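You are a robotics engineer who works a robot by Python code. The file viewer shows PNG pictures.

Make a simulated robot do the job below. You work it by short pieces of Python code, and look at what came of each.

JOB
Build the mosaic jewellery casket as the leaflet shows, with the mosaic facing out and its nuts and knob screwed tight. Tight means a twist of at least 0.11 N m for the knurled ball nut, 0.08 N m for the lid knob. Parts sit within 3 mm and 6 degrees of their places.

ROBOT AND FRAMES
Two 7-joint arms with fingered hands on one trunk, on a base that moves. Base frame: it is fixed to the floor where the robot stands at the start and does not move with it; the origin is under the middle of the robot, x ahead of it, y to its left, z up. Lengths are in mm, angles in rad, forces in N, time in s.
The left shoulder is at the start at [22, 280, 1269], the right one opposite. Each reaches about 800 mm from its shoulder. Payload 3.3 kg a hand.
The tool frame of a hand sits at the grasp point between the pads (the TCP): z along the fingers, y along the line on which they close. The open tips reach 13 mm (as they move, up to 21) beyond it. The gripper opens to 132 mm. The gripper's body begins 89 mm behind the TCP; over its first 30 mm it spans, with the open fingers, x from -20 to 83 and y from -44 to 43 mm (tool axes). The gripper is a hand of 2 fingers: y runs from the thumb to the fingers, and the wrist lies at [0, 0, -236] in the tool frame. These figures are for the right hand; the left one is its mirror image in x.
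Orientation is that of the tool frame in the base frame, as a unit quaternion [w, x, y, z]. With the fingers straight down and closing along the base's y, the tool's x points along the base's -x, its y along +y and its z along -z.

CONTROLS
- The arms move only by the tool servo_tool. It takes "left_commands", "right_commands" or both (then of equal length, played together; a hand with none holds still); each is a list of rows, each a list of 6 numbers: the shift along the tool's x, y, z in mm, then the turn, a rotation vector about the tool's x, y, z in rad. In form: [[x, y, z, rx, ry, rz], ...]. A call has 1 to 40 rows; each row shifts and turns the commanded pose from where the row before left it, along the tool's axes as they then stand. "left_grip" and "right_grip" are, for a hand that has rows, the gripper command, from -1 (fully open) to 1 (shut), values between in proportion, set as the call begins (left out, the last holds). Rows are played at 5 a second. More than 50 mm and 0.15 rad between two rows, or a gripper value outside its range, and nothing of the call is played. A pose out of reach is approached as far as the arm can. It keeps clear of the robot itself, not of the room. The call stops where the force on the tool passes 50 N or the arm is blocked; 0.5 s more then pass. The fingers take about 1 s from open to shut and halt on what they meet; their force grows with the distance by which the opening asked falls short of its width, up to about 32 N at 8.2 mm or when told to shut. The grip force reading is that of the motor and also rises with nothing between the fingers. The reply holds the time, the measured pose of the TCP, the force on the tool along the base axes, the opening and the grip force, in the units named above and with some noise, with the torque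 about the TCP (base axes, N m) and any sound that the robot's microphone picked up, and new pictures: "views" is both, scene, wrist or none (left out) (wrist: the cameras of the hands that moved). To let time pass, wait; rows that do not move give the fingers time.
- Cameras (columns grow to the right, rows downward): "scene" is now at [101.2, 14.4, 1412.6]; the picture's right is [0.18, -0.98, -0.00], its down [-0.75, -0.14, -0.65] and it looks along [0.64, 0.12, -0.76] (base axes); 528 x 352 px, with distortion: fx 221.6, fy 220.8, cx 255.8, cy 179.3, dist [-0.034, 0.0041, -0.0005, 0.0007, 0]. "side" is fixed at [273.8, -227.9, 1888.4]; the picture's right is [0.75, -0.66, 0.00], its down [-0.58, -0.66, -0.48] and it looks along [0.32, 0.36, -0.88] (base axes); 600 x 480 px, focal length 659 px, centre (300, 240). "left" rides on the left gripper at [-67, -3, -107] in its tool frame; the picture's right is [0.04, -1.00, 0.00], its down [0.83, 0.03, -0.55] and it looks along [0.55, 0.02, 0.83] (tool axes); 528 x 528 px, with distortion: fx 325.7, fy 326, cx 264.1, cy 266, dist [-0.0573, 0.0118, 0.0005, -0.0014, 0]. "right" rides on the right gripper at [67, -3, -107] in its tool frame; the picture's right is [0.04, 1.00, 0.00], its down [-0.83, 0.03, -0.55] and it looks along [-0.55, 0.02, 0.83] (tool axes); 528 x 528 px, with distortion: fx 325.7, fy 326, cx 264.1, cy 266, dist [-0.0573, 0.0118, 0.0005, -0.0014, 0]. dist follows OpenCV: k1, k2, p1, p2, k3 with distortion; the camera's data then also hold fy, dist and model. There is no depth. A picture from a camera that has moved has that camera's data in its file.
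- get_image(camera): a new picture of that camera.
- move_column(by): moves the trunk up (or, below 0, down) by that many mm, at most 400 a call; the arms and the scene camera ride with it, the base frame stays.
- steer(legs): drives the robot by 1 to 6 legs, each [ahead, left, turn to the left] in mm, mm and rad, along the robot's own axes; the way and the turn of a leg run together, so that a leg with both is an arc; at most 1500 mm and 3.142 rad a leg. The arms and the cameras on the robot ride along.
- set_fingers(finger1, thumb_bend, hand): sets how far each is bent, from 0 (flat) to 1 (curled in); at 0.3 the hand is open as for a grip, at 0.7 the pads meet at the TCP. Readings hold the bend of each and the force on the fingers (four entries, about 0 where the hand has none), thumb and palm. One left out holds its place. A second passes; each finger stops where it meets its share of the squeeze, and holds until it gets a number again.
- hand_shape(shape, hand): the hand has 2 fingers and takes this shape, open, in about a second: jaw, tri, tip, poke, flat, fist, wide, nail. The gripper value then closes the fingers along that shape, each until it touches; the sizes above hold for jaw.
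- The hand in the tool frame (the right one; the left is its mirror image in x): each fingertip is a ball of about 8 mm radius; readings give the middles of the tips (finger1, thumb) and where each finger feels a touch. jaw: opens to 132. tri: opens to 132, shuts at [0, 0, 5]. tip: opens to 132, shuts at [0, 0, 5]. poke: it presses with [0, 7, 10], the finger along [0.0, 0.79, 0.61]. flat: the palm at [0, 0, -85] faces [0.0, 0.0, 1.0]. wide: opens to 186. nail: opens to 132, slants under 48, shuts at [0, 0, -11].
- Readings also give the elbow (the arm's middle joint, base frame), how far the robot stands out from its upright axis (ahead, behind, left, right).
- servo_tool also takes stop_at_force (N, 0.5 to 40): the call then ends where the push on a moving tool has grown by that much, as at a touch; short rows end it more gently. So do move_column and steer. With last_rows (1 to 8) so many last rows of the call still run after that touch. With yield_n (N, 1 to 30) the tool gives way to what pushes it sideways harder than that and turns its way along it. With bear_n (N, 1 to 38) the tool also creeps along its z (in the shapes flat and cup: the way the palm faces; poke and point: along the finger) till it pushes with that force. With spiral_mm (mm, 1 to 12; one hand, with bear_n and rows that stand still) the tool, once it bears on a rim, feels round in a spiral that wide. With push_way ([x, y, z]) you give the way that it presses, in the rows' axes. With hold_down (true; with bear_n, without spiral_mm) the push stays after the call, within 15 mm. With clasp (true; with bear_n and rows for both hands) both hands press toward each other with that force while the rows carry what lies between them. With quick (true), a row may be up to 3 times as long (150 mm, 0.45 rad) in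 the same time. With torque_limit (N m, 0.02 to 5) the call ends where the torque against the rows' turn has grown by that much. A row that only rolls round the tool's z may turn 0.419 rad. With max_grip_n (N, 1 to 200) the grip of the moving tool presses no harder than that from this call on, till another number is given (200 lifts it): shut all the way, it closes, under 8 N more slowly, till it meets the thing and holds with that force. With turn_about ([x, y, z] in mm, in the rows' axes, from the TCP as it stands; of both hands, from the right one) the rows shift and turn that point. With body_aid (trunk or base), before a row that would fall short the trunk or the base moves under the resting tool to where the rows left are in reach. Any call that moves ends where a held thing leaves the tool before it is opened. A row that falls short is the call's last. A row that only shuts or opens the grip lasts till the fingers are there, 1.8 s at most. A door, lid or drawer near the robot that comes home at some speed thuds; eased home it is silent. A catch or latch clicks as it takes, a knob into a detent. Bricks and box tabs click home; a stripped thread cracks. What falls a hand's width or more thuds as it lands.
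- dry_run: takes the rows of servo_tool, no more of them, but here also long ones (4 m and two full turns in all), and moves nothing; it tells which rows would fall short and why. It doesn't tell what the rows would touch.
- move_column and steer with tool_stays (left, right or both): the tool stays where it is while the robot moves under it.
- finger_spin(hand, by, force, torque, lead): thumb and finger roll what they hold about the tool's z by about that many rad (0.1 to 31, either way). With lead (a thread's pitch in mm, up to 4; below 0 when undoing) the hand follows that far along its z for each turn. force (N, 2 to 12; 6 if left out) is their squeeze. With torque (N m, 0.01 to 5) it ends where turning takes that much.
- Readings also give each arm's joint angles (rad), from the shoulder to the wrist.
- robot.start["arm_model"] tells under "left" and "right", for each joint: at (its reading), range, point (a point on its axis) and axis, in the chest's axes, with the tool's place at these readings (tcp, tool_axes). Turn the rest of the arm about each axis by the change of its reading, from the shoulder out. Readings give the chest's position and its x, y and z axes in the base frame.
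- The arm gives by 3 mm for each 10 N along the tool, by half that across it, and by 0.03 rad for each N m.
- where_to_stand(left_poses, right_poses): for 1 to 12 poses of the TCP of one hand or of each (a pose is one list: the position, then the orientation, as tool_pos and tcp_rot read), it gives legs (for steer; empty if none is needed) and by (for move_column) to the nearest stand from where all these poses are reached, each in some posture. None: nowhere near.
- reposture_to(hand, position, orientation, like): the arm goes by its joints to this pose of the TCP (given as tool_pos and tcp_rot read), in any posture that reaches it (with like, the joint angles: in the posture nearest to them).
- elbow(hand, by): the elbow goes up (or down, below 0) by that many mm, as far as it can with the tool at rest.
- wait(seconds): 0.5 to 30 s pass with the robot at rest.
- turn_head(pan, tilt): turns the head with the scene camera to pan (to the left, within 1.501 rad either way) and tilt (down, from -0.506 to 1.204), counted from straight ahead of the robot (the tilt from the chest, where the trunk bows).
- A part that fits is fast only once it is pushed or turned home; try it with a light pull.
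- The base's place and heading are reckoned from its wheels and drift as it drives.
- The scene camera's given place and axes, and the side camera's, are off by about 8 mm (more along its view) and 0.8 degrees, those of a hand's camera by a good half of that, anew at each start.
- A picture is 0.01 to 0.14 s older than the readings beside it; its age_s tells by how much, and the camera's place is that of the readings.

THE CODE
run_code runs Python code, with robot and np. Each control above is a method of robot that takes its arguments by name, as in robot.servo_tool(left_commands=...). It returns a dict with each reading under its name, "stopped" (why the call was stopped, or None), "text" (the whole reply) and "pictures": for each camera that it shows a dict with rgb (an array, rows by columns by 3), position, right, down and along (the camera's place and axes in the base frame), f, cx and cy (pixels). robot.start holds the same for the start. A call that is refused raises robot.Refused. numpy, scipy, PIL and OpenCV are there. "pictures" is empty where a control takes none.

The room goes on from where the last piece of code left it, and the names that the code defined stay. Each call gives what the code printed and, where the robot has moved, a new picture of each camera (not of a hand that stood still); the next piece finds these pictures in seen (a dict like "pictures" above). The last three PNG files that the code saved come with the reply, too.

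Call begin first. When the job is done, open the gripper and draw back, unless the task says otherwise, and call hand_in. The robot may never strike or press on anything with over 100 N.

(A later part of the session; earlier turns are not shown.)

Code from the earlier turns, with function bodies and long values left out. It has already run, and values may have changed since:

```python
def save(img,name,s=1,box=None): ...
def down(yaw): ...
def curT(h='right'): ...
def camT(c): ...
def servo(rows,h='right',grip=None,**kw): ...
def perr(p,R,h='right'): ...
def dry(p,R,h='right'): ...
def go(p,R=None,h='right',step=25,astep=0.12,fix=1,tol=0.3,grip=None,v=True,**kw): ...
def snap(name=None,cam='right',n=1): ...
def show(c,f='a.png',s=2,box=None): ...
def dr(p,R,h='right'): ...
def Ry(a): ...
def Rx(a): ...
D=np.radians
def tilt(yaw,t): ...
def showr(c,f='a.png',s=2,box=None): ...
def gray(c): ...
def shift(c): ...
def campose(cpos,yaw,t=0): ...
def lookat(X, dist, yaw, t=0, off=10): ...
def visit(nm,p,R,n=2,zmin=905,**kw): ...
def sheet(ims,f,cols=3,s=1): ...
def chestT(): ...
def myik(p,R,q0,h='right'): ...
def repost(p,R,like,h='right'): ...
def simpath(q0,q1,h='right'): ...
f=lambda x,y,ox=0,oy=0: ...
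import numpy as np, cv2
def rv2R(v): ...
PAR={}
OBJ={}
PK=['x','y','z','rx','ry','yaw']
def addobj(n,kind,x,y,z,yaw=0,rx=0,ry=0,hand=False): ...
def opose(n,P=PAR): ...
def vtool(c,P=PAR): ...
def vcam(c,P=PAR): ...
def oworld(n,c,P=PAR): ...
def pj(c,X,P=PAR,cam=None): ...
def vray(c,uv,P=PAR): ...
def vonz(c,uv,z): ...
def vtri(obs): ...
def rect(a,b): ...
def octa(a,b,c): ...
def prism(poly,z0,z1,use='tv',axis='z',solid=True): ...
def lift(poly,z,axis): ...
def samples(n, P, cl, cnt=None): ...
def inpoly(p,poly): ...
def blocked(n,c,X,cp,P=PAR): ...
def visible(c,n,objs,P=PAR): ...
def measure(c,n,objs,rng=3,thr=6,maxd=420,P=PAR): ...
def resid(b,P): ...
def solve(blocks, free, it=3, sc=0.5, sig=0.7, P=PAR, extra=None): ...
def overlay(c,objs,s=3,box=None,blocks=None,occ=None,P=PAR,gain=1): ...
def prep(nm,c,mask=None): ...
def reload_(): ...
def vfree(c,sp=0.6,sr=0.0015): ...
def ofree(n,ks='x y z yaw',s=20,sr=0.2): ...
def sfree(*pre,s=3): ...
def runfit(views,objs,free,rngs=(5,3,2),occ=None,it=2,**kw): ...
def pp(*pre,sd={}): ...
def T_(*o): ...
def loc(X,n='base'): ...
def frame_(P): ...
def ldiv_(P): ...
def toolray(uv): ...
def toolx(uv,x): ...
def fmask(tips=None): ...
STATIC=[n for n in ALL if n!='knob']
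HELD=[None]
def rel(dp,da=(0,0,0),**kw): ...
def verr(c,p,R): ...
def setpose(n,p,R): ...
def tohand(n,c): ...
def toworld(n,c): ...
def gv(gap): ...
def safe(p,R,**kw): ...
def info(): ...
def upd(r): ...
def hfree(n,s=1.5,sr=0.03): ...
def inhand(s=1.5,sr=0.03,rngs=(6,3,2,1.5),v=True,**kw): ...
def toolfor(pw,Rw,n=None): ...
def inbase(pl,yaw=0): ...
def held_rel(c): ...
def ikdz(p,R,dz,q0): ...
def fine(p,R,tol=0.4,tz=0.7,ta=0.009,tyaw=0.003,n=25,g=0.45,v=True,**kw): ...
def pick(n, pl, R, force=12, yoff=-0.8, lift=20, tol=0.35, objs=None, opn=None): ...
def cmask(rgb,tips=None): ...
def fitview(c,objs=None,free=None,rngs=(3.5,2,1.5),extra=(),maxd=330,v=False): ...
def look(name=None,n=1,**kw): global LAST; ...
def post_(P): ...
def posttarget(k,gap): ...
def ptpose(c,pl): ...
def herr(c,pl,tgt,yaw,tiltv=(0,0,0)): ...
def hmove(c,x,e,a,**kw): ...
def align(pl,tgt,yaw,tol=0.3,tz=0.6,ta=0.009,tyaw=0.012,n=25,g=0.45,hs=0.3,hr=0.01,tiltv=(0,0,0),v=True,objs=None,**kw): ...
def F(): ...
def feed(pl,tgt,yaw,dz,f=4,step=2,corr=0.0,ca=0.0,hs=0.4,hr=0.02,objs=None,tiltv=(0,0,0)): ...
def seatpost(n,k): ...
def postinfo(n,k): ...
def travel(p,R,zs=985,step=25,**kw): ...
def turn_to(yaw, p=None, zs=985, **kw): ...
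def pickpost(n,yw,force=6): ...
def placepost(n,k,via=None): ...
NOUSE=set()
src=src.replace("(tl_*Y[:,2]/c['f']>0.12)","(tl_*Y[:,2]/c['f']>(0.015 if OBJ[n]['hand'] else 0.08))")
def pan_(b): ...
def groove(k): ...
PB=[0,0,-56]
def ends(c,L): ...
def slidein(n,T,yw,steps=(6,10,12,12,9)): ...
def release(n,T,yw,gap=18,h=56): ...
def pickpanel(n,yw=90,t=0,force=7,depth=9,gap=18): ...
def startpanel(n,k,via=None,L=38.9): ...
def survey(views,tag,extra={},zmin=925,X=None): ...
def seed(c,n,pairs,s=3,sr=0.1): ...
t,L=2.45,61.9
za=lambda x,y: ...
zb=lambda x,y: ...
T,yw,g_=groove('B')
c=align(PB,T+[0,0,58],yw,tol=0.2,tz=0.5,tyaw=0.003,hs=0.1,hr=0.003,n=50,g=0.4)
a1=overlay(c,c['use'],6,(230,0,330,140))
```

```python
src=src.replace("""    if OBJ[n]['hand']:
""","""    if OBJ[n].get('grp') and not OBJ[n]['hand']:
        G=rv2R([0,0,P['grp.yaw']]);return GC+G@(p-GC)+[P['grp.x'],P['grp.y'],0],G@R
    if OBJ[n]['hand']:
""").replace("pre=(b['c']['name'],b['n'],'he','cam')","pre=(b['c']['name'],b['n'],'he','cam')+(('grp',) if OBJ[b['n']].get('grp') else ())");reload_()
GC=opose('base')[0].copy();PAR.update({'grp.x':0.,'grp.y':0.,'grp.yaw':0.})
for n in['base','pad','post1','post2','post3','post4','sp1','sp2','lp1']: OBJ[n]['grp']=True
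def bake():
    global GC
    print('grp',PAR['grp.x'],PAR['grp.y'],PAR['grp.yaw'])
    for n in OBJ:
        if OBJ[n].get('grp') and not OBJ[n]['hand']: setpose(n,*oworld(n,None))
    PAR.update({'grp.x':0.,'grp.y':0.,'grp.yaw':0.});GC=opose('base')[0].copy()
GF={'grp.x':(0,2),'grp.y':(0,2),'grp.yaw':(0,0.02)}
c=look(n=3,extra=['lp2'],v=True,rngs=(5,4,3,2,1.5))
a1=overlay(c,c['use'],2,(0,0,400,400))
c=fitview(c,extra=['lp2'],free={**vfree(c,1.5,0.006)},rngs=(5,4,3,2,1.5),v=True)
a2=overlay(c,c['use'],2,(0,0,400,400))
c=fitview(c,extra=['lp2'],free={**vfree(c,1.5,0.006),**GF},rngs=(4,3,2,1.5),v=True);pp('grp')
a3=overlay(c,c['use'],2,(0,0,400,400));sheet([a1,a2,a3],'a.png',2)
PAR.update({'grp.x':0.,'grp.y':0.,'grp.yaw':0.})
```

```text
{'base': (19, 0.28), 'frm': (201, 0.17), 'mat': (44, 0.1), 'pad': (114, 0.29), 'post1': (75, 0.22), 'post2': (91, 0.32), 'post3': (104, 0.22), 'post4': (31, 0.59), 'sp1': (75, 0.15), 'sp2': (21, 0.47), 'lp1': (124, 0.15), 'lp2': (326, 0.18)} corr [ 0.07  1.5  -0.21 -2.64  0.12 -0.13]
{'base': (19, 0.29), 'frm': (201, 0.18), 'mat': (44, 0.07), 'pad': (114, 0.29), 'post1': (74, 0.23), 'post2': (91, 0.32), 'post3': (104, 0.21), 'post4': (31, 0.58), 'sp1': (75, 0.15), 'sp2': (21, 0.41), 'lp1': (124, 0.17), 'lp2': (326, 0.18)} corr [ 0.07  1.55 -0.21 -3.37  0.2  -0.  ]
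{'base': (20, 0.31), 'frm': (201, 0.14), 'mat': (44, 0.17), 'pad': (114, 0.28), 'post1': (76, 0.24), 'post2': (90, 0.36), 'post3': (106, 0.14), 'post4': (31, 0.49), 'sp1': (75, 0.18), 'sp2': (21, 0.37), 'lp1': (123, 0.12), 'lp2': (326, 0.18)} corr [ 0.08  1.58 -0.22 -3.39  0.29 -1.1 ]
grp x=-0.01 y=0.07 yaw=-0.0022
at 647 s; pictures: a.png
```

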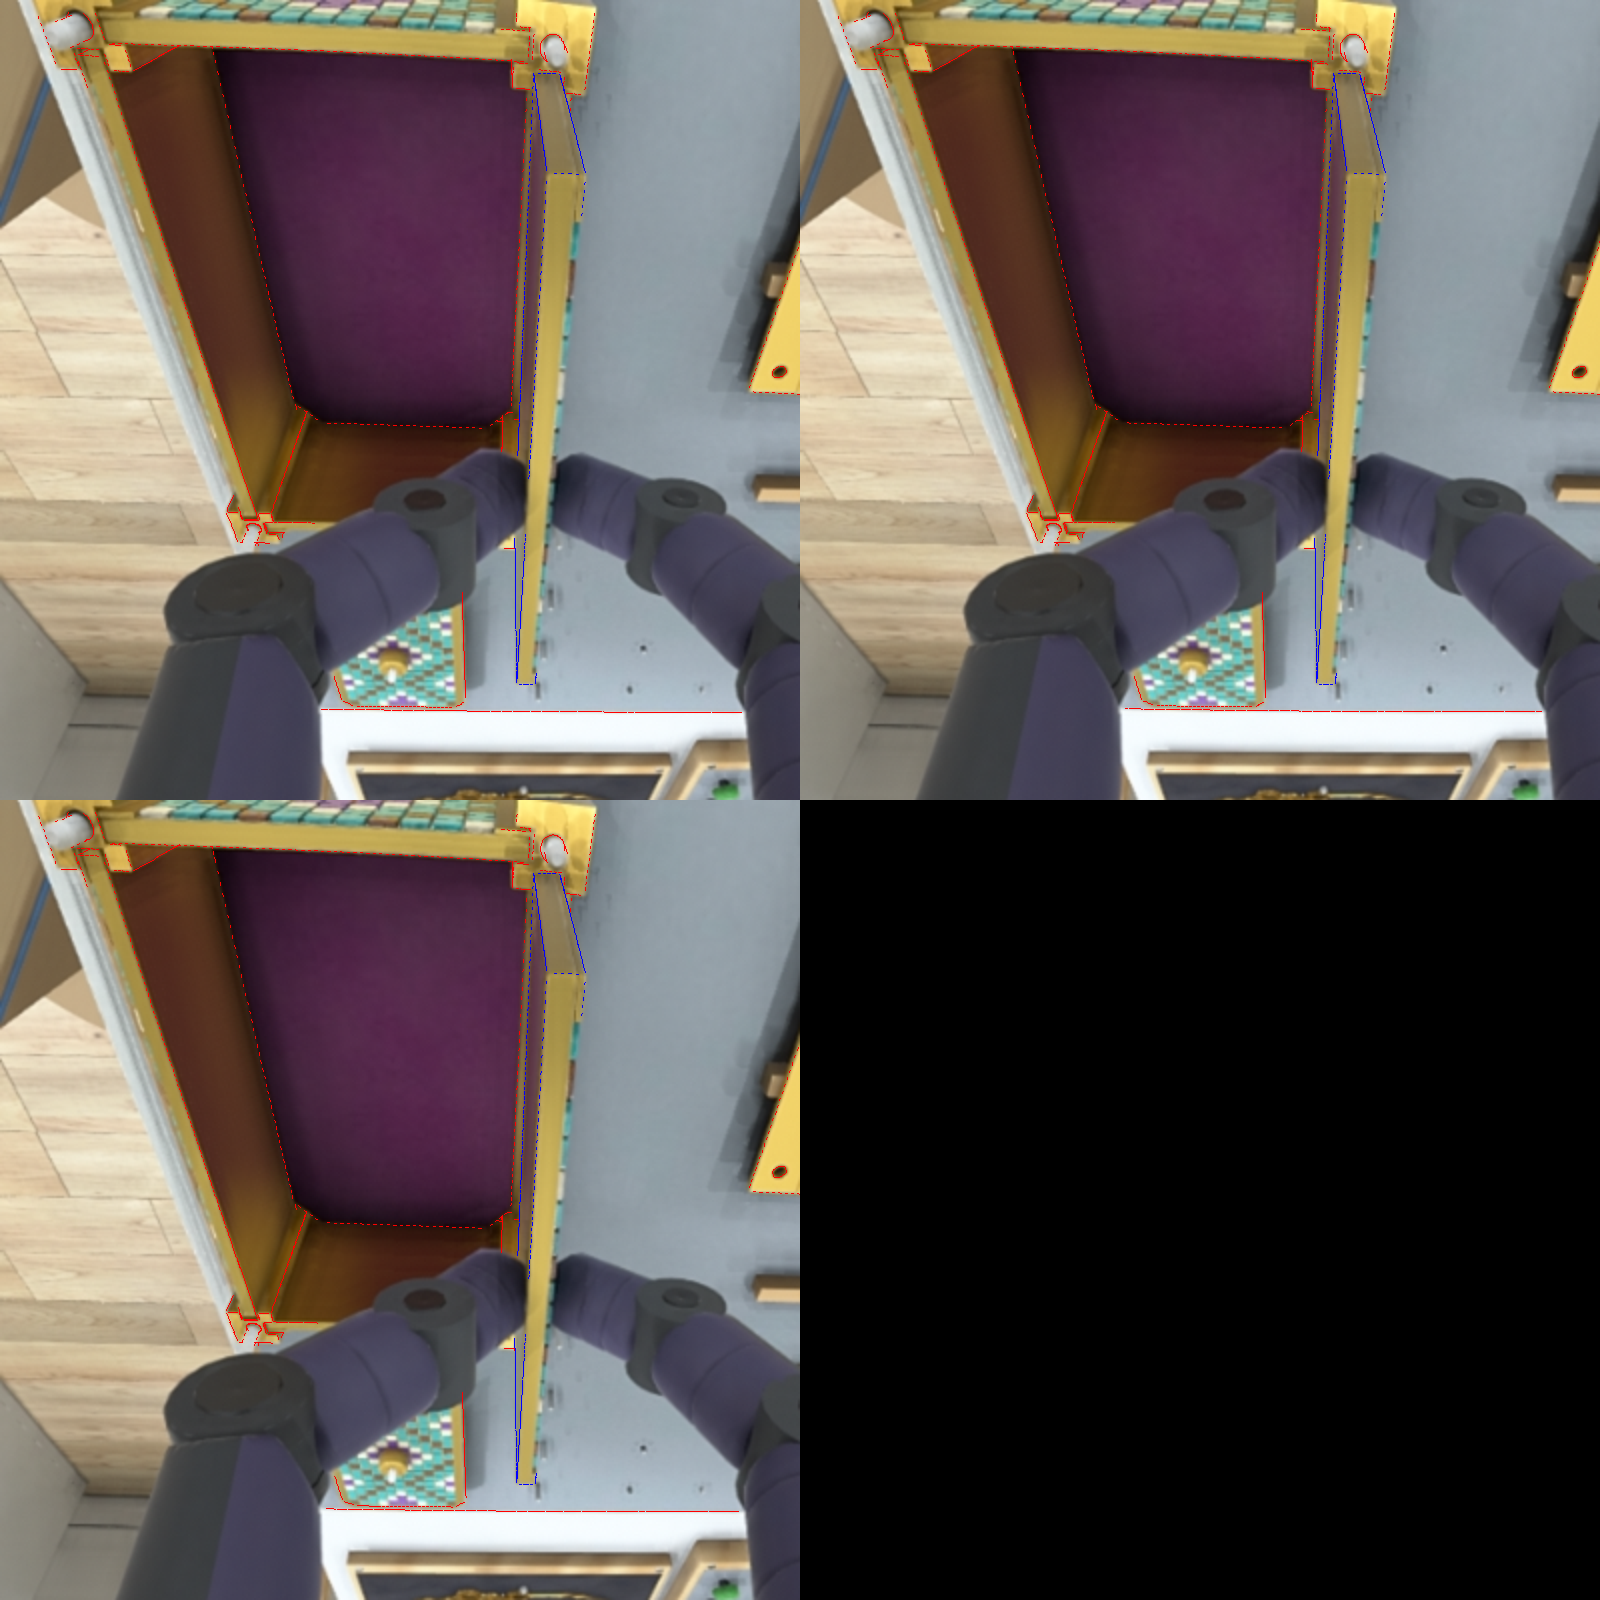

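```python
import inspect
def inhand(s=1.5,sr=0.03,rngs=(6,3,2,1.5),v=True,n=1,objs=None,vr=(5,4,3,2),**kw):
    global LAST
    h=HELD[0];fr={k:(PAR[k],x[1]) for k,x in hfree(h,s,sr).items()}
    c=look(n=n,objs=objs,rngs=vr)
    c=fitview(c,extra=[h],free=fr,rngs=rngs,v=v,objs=objs,**kw);LAST=c
    c['hres']=[float(np.median(np.abs(resid(b,PAR)))) for b in c['B'] if b['n']==h]
    if v: pp(h,sd=c['sd'])
    return c
for i in range(3):
    c=inhand(s=0.1,sr=0.003,rngs=(2,1.5),v=(i==0));print(herr(c,PB,T+[0,0,57.8],yw),c['hres'])
```

```text
{'base': (19, 0.3), 'frm': (201, 0.17), 'mat': (44, 0.1), 'pad': (111, 0.25), 'post1': (76, 0.21), 'post2': (91, 0.33), 'post3': (103, 0.21), 'post4': (31, 0.56), 'sp1': (75, 0.15), 'sp2': (21, 0.45), 'lp1': (122, 0.16), 'lp2': (326, 0.19)} corr [ 0.07  1.49 -0.2  -2.65  0.13 -0.15]
lp2 x=1.26(0.056) y=1.25(0.026) z=2.48(0.093) rx=-0.0274(0.00079) ry=0.2392(0.0017) yaw=-1.5730(0.00047)
(array([ 0.36, -0.29, -0.12]), array([ 0.  , -0.  , -0.01]), array([599.74, -15.86, 900.41])) [0.19178478555946465]
(array([ 0.36, -0.29, -0.12]), array([ 0.  , -0.  , -0.01]), array([599.74, -15.85, 900.41])) [0.18406951078791792]
(array([ 0.36, -0.29, -0.11]), array([ 0.  , -0.  , -0.01]), array([599.74, -15.85, 900.4 ])) [0.18874930041392085]
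at 647 s; pictures: none, as the robot has not moved
```

```python
c=align(PB,T+[0,0,57.8],yw,tol=0.2,tz=0.5,tyaw=0.003,hs=0.1,hr=0.003,n=40,g=0.4);print(c['ok'],ends(c,L),c['hres'])
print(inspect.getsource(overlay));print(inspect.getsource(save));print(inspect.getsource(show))
```

```text
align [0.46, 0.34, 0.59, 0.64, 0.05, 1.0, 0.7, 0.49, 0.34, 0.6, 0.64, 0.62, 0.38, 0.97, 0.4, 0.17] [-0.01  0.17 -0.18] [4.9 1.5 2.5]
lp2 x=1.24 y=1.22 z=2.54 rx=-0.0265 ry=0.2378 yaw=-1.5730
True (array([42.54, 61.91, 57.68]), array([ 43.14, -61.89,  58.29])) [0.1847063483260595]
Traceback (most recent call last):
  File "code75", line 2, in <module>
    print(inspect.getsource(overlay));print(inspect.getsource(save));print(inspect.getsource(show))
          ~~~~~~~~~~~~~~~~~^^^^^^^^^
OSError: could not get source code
at 653 s; pictures: scene, side
```

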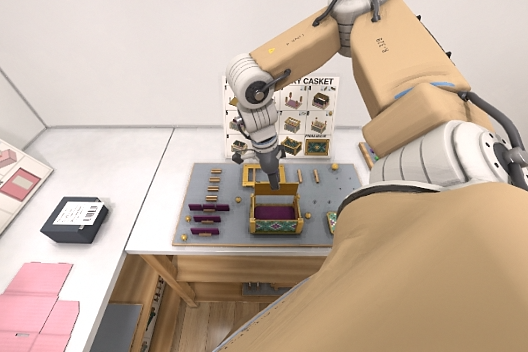

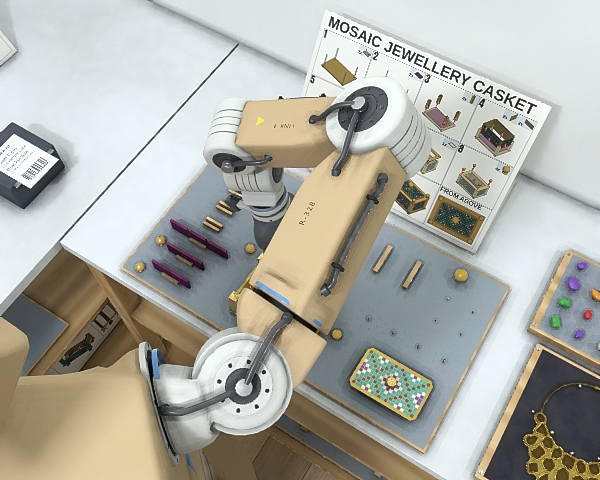

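```python
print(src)
st=feed(PB,T,yw,4.5,f=2.5,step=1,hs=0.3,hr=0.01);print(st,ends(LAST,L),LAST['hres'])
```

```text
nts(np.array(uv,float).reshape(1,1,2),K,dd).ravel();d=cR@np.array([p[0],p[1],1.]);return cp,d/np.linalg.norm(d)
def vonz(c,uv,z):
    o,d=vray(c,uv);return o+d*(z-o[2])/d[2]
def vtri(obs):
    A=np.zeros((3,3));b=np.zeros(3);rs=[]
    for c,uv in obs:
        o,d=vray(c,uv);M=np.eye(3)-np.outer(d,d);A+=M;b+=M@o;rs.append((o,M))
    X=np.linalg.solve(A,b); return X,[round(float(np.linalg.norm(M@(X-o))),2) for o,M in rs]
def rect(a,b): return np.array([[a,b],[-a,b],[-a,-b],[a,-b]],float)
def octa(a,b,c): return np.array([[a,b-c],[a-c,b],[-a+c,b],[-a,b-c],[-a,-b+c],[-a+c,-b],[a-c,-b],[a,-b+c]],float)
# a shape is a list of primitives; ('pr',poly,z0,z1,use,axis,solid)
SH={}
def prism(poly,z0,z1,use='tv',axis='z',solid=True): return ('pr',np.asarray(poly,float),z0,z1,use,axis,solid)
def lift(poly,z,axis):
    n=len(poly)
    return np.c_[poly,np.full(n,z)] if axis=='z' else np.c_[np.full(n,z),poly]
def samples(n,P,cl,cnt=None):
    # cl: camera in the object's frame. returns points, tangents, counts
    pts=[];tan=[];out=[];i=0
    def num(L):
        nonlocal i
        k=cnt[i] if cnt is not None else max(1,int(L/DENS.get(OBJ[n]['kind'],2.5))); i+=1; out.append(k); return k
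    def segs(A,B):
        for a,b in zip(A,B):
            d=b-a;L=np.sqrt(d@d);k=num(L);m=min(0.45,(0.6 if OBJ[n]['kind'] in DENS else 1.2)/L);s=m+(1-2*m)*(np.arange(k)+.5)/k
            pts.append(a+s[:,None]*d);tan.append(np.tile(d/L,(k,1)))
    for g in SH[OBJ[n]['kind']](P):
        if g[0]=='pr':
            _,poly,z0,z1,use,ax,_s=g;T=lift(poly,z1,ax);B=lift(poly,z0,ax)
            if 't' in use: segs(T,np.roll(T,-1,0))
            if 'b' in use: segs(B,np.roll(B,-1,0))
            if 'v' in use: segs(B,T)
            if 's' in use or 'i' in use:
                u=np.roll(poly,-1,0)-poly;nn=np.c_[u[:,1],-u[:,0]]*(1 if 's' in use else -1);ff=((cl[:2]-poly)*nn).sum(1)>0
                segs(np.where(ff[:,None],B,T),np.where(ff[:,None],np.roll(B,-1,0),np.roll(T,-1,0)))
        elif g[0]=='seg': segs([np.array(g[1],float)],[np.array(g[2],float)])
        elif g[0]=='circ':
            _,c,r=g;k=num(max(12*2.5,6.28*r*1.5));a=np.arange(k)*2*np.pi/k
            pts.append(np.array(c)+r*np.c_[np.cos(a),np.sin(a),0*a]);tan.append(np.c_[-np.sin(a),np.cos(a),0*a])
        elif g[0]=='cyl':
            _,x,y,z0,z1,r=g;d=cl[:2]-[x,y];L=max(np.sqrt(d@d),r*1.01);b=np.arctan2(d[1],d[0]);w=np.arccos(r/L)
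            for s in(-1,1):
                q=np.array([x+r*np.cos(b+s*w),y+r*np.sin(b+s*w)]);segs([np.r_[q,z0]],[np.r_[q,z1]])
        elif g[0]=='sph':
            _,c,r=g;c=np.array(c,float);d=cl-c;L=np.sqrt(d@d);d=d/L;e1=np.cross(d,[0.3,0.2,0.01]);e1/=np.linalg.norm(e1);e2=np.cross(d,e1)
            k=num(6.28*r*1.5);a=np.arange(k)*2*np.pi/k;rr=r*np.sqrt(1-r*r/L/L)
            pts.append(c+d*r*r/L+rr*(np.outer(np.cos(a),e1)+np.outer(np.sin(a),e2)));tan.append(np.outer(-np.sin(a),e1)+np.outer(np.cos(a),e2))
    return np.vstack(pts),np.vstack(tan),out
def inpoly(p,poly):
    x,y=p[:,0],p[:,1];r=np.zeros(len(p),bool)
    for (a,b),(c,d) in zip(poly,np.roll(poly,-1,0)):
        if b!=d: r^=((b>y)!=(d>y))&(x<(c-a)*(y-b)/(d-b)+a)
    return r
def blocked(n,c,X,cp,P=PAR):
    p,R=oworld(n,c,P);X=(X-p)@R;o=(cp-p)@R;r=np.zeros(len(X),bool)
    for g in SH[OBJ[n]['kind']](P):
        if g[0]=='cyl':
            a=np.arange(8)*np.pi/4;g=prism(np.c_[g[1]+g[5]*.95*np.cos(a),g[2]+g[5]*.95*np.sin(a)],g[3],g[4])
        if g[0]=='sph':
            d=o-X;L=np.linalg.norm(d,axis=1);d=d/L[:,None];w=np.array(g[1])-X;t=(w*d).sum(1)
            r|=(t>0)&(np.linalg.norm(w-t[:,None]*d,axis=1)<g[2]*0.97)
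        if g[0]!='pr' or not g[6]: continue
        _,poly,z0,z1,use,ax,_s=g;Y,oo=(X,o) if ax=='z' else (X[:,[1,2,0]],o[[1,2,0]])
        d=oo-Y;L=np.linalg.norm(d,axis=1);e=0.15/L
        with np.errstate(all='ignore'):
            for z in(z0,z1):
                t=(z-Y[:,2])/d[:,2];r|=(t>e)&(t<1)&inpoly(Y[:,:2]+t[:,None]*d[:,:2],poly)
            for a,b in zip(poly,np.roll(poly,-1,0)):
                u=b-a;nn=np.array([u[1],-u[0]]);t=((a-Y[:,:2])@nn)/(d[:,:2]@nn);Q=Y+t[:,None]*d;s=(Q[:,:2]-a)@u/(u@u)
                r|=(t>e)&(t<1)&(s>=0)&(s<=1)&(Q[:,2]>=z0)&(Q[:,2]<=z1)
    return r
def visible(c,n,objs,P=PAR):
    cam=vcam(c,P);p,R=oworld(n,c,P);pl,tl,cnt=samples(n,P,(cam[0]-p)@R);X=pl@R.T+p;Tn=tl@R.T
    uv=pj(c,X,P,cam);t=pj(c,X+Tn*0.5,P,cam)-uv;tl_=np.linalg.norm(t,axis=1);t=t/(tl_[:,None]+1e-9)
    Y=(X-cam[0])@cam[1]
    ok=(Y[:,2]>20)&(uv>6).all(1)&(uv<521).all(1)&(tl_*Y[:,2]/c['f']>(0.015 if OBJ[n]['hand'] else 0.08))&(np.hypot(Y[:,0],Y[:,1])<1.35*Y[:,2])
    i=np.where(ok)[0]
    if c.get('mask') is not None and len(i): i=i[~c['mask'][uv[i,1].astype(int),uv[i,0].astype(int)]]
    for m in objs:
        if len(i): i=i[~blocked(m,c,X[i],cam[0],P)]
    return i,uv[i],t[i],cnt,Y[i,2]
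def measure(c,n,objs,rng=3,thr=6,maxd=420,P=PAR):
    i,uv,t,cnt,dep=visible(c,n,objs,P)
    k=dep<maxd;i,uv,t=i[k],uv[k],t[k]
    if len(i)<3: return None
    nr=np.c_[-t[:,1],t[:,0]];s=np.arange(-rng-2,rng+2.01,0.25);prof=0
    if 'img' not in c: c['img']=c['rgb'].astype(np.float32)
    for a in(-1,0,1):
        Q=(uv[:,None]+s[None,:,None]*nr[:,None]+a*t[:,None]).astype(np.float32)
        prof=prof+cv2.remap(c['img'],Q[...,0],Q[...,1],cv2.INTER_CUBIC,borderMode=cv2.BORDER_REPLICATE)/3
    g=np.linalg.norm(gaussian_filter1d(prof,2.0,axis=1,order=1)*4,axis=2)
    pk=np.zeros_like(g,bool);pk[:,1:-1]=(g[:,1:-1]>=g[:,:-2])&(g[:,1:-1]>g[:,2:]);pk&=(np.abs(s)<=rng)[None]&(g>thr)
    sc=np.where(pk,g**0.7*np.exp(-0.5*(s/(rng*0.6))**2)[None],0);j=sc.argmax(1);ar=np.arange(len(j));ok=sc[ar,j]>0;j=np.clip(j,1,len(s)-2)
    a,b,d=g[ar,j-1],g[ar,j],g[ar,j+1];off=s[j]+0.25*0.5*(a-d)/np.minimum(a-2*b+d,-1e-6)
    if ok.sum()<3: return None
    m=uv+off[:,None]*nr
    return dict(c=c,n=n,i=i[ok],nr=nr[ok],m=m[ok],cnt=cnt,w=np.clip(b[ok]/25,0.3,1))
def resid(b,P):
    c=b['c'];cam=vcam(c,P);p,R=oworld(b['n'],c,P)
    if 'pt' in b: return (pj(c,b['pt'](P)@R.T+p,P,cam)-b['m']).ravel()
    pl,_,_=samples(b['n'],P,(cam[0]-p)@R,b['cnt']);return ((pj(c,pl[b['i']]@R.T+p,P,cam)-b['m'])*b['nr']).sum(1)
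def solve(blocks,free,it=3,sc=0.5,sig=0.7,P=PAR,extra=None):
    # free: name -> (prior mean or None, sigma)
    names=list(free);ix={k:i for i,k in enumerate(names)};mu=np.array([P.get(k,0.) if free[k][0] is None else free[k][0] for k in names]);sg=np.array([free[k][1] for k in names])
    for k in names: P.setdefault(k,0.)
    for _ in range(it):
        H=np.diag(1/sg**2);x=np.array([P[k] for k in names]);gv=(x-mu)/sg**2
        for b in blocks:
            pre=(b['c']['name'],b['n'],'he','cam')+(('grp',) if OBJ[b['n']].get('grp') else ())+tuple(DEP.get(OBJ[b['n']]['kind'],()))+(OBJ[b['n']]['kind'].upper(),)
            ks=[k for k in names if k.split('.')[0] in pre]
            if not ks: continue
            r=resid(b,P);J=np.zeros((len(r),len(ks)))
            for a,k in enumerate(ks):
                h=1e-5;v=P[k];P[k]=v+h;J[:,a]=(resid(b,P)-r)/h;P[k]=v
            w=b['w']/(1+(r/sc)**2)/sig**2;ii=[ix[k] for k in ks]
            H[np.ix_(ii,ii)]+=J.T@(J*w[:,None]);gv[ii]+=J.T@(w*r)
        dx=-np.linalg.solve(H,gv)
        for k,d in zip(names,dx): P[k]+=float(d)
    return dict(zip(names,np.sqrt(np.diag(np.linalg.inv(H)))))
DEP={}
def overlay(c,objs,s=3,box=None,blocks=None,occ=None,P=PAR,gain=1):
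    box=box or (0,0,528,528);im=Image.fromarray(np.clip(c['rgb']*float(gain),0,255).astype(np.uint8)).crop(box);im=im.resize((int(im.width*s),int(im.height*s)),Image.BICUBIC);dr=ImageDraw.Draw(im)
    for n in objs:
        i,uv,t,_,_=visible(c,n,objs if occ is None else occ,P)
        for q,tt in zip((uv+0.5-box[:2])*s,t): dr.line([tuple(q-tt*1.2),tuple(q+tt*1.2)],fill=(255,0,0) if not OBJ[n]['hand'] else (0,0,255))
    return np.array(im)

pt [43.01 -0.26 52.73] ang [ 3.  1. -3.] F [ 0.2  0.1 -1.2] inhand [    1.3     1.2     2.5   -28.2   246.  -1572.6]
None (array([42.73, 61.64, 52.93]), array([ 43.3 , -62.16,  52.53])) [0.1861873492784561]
at 655 s; pictures: scene, right, side
```

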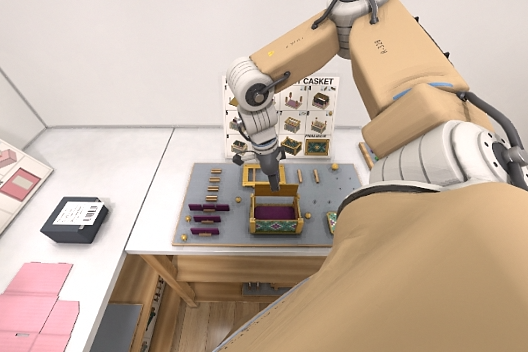

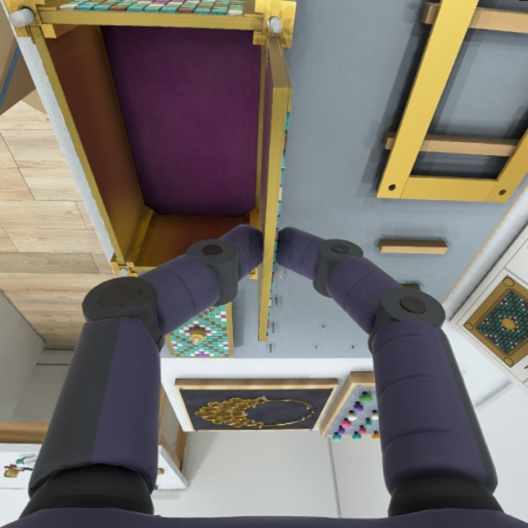

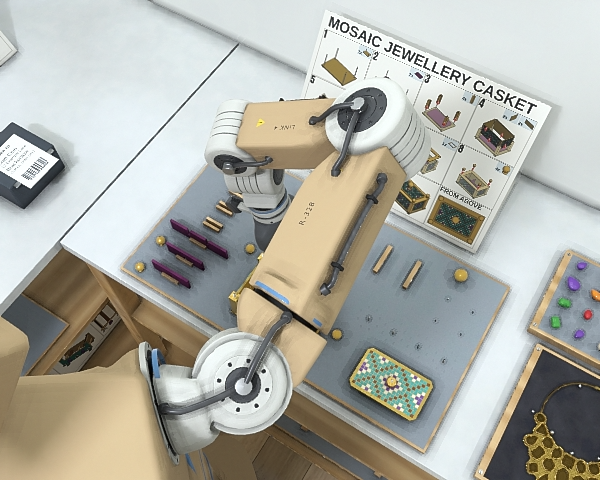

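```python
res=slidein('lp2',T,yw,steps=(5,8,12,12,8));print(res,ends(LAST,L),LAST['hres'])
save(overlay(LAST,['lp2','post1','post2','post3','post4','sp1','sp2','lp1','base'],s=2),'ov')
```

```text
pt [42.61  0.33 78.97] ang [-5. -1. -3.] F [-0.1  0.2 -0.8] inhand [    1.2     1.2     2.6   -26.4   237.9 -1573.4]
pt [43.21 -0.37 70.6 ] ang [ 4.  2. -1.] F [ 0.1 -0.  -1. ] inhand [    1.2     1.2     2.6   -29.2   245.6 -1570.5]
pt [42.61 -0.22 59.26] ang [ 6.  0. -2.] F [ 0.   0.2 -0.8] inhand [    1.2     1.2     2.6   -27.6   247.8 -1571.9]
pt [43.17 -0.07 47.59] ang [-0.  5.  0.] F [-0.2  0.3 -1. ] inhand [    1.2     1.3     2.6   -32.4   241.8 -1569.5]
pt [42.4   0.46 39.73] ang [-2. 14. -3.] F [ 0.1 -0.1 -1.3] inhand [    1.1     1.2     2.7   -41.    239.3 -1571.5]
pt [42.7  -0.58 31.06] ang [-16.   2.  -0.] F [-0.  -0.  -0.9] inhand [    1.3     1.3     2.8   -28.8   226.5 -1571.8]
t 665.7 pos [598.85 -16.56 895.  ] F [-0.32 -0.74 -1.5 ] gap 2.1 gf 7.9 tips [[0.0, 9.2, 4.4], [0.5, -6.7, 4.6]] ff [7.1, 0.0, 0.0, 0.0, 7.2, 0.0] q [ 1.84  0.84 -2.35  1.95 -1.2   0.01 -2.83] [('right_touch', [[0.3, 3.5, 4.7], [0.5, -0.7, 4.0]])]
bottom [42.61 -1.08  0.07]
down (array([42.16, 60.81, -0.93]), array([ 43.05, -62.97,   1.06])) [0.2032210587870893]
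Traceback (most recent call last):
  File "code77", line 2, in <module>
    save(overlay(LAST,['lp2','post1','post2','post3','post4','sp1','sp2','lp1','base'],s=2),'ov')
    ~~~~^^^^^^^^^^^^^^^^^^^^^^^^^^^^^^^^^^^^^^^^^^^^^^^^^^^^^^^^^^^^^^^^^^^^^^^^^^^^^^^^^^^^^^^^^
  File "code1", line 12, in save
    im.save(name)
    ~~~~~~~^^^^^^
ValueError: unknown file extension:
at 666 s; pictures: scene, right, side
```

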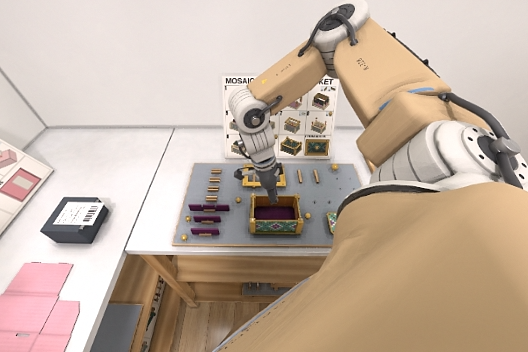

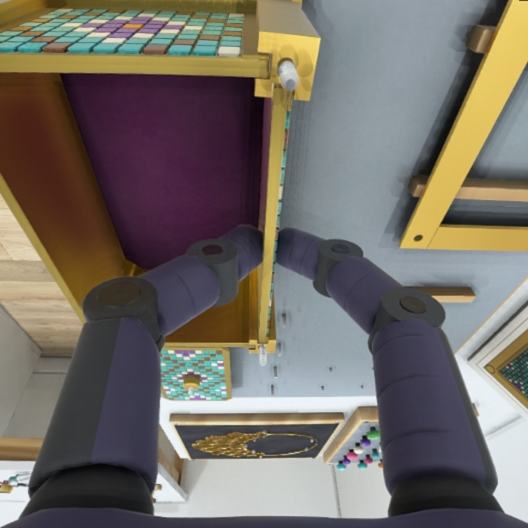

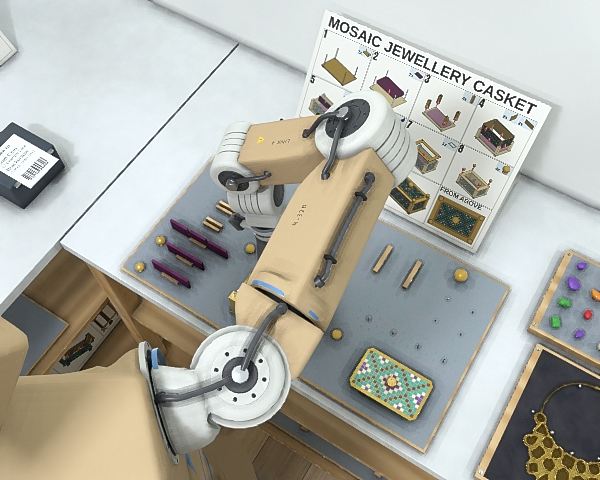

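```python
c=release('lp2',T,yw)
save(overlay(LAST,['lp2','post1','post2','post3','post4','sp1','sp2','lp1','base'],s=2),'ov.png')
```

```text
{'base': (63, 0.09), 'frm': (188, 0.18), 'lid': (19, 0.34), 'mat': (44, 0.07), 'pad': (104, 0.32), 'post1': (67, 0.45), 'post2': (91, 0.46), 'post3': (29, 0.16), 'post4': (191, 0.74), 'sp1': (80, 0.36), 'sp2': (28, 0.49), 'lp1': (107, 0.1), 'lp2': (209, 0.18)} corr [ 0.15  0.49  0.15 -1.86 -0.19 -0.59]
lp2 [42.5   0.86 57.39] -3.1396912400042383
base x=557.32 y=-17.65 z=842.49 rx=0.0000 ry=0.0000 yaw=0.0293
at 669 s; pictures: scene, right, side, ov.png
```

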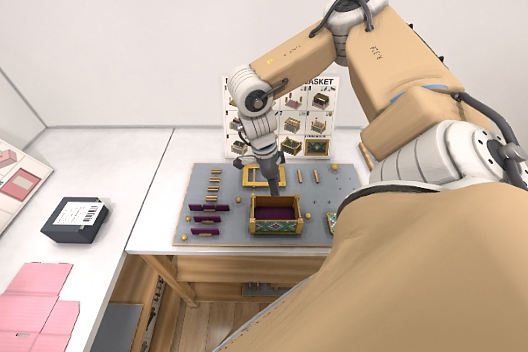

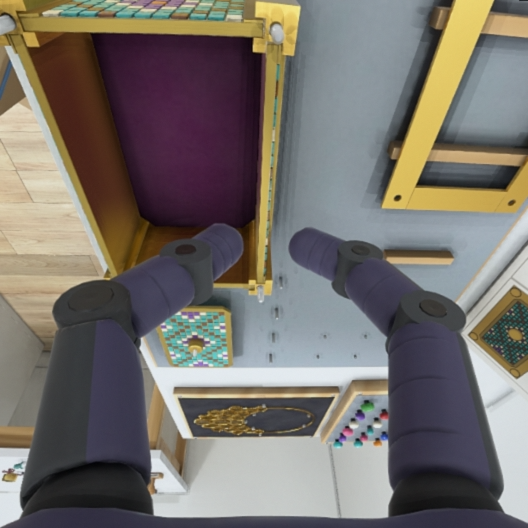

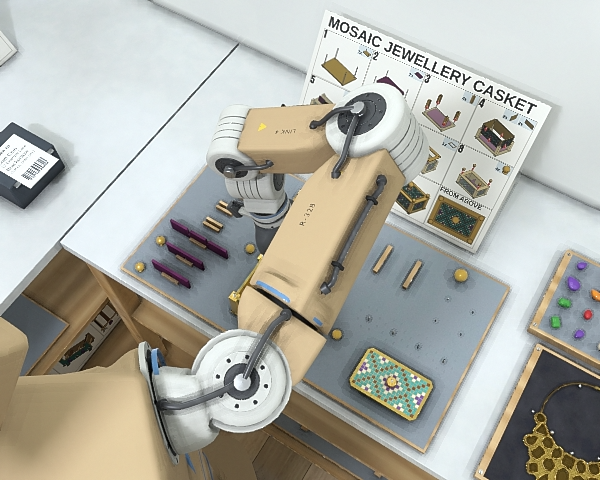

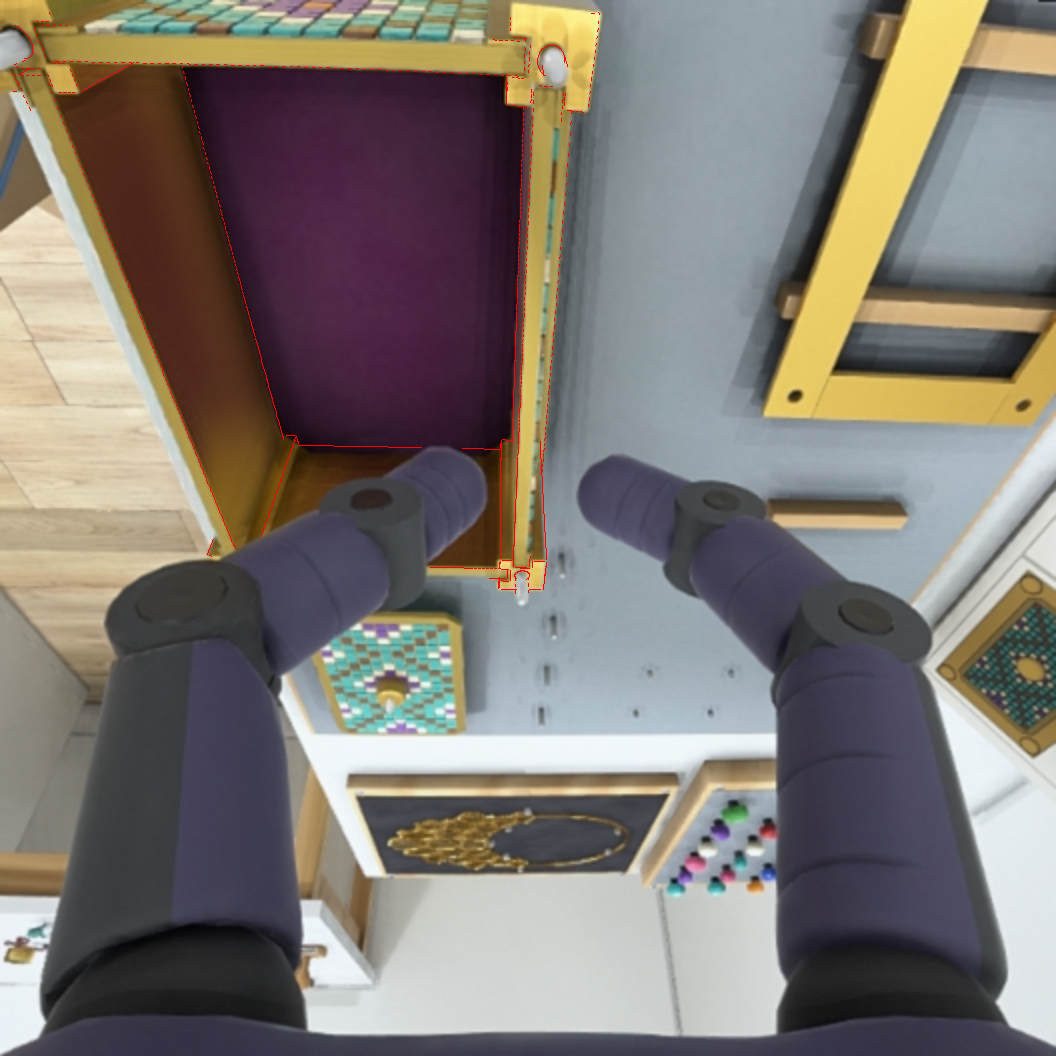

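```python
setpose('lp2',*inbase(np.array([43,0.1,56.]),np.pi));OBJ['lp2']['grp']=True
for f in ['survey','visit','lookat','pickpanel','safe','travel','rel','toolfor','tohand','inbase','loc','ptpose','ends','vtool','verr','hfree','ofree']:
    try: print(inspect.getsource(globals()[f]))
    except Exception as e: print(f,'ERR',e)
print(STATIC,NOUSE)
p0,R0=curT();print(p0)
safe([p0[0],p0[1],985],R0,step=15)
safe([570,-17,985],down(D(180)),step=15,astep=0.1);info()
c1=look('a1',n=2,v=True,rngs=(5,4,3,2,1.5))
```

```text
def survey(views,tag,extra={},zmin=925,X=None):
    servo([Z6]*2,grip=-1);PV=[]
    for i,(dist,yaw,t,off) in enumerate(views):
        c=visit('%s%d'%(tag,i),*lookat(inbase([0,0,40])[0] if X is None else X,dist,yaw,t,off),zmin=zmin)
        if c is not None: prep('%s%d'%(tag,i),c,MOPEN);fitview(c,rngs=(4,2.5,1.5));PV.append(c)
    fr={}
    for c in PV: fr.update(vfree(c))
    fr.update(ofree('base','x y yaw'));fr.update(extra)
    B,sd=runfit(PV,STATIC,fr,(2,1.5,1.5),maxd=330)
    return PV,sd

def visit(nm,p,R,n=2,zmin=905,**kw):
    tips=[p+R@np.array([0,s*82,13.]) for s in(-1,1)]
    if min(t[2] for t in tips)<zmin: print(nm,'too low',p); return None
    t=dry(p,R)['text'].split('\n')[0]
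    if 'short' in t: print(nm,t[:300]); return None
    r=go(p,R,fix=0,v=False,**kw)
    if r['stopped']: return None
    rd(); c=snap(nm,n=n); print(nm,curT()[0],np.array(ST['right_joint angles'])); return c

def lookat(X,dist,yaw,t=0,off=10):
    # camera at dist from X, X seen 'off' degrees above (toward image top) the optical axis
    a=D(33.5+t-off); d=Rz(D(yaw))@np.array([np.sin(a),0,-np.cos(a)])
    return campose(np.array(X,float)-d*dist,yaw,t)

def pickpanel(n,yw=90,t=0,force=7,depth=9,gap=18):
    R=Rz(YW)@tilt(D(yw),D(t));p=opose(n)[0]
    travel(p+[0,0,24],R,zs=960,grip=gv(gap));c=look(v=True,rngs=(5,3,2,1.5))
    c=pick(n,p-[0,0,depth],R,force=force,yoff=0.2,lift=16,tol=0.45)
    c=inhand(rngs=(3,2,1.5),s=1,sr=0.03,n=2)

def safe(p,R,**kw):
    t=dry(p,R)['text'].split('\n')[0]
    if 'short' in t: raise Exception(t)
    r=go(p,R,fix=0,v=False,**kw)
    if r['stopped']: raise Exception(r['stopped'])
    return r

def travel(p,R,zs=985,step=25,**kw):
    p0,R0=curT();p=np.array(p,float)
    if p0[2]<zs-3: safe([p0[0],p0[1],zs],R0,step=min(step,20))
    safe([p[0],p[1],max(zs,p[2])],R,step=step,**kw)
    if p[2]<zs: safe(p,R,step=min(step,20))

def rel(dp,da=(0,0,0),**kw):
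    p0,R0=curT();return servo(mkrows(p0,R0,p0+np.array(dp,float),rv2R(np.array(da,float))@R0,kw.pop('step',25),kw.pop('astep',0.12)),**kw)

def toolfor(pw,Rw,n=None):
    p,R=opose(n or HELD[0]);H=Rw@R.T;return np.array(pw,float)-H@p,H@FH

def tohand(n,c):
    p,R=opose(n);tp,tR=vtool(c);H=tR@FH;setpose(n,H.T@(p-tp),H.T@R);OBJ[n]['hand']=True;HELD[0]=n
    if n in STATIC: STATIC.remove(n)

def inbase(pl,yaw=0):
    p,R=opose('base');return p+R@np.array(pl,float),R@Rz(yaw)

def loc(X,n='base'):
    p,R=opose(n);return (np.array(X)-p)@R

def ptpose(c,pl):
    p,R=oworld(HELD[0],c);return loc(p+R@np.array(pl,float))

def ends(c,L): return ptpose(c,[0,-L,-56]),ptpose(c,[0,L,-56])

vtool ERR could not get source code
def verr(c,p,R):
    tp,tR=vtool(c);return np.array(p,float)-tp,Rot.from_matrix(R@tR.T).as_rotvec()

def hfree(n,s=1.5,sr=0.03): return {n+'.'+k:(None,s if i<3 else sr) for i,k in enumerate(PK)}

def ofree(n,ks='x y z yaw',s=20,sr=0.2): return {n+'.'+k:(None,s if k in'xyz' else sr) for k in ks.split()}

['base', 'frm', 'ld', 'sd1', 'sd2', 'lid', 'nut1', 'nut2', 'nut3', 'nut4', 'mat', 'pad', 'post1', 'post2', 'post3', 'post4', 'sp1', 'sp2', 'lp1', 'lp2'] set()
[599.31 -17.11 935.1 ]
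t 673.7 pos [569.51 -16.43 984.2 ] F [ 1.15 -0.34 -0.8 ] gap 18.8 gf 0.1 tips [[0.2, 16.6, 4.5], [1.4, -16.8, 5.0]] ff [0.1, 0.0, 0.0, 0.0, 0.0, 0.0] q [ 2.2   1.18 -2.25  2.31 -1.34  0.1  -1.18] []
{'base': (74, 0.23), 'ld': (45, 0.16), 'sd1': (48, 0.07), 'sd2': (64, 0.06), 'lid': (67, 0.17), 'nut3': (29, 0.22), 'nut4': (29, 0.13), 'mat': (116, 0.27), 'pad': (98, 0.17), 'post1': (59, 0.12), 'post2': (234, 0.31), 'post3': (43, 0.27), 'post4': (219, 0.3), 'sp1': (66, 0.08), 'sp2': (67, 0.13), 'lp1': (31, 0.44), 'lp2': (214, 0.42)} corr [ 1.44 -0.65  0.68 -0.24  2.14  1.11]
at 674 s; pictures: scene, right, side
```

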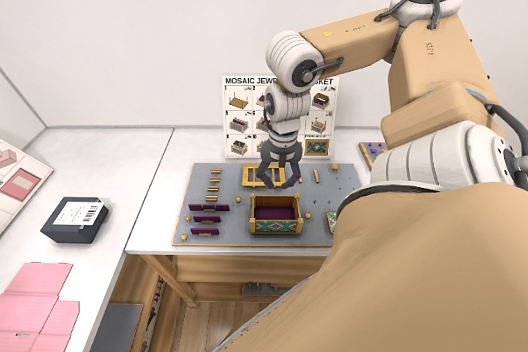

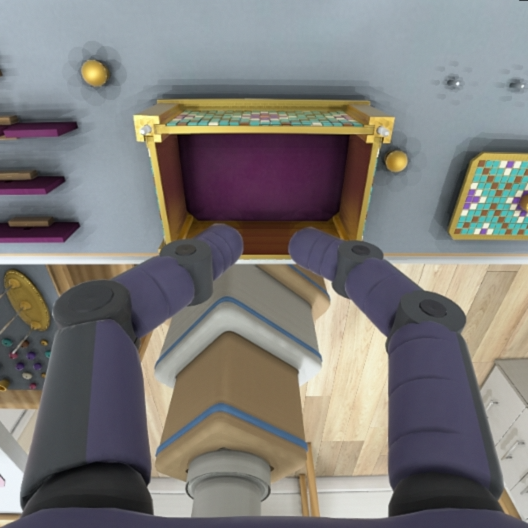

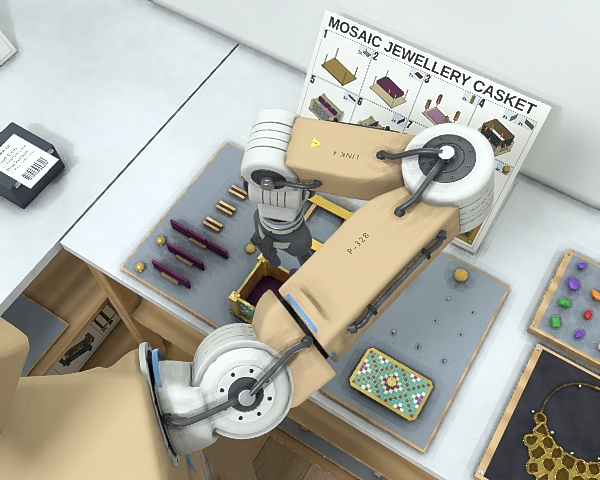

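```python
safe([570,-17,1010],down(D(135)),step=15,astep=0.1)
r=robot.move_column(by=60);upd(r);info()
ex={}
for n in ['sp1','sp2','lp1','lp2']: ex.update(ofree(n,'x y z rx ry yaw',s=0.7,sr=0.01))
for n in ['post1','post2','post3','post4']: ex.update(ofree(n,'x y z yaw',s=0.3,sr=0.02))
PV,sd=survey([(190,150,0,10),(190,90,5,10),(190,45,5,10),(190,0,10,10),(190,-45,0,10)],'pb',extra=ex)
for n in ['sp1','sp2','lp1','lp2','post1','post2','post3','post4','pad']: print(n,loc(opose(n)[0]),np.round([PAR[n+'.rx'],PAR[n+'.ry'],PAR[n+'.yaw']-PAR['base.yaw']],4))
pp('base')
save(np.hstack([overlay(c,[o for o in STATIC if o!='mat'],s=2,box=(100,60,430,390)) for c in PV[1:4]]),'ov.png')
```

```text
t 677.2 pos [ 569.55  -16.65 1069.9 ] F [ 0.7 -0.1 -0.6] gap 18.8 gf 0.1 tips [[0.2, 16.6, 4.5], [1.4, -16.8, 5.0]] ff [0.0, 0.0, 0.0, 0.0, 0.0, 0.0] q [ 2.18  1.21 -2.1   2.33 -1.46  0.17 -0.38] []
pb0 [563.91 -25.63 949.6 ] [ 1.78  1.17 -2.24  2.19 -1.13 -0.2  -0.78]
pb1 [555.14 -30.68 948.2 ] [ 1.64  1.33 -2.08  2.27 -1.12 -0.28  0.19]
pb2 [545.03 -26.06 948.9 ] [ 1.6   1.22 -2.07  2.33 -1.17 -0.4   1.15]
pb3 [536.32 -14.14 948.  ] [ 1.59  0.98 -2.1   2.4  -1.32 -0.51  2.3 ]
pb4 [554.29  -9.7  949.5 ] [ 1.61  1.13 -2.03  2.19 -1.21 -0.23  2.7 ]
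n 8980 mad px 0.17
sp1 [-0.78 65.99 55.86] [-0.   -0.   -1.57]
sp2 [ -0.5  -65.31  56.06] [0.   0.   1.57]
lp1 [-43.27  -0.31  56.09] [ 0.   -0.01 -0.  ]
lp2 [42.53 -0.3  55.97] [-0.    0.   -3.14]
post1 [-42.94  66.27  56.71] [ 0.  0. -0.]
post2 [42.61 66.16 56.75] [ 0.    0.   -1.61]
post3 [-42.97 -65.7   56.68] [0.   0.   1.56]
post4 [ 42.73 -65.67  56.72] [ 0.    0.   -3.13]
pad [0.41 0.23 5.88] [ 0.  0. -0.]
base x=557.22 y=-17.58 z=842.49 rx=0.0000 ry=0.0000 yaw=0.0283
at 690 s; pictures: scene, right, left, side, ov.png
```

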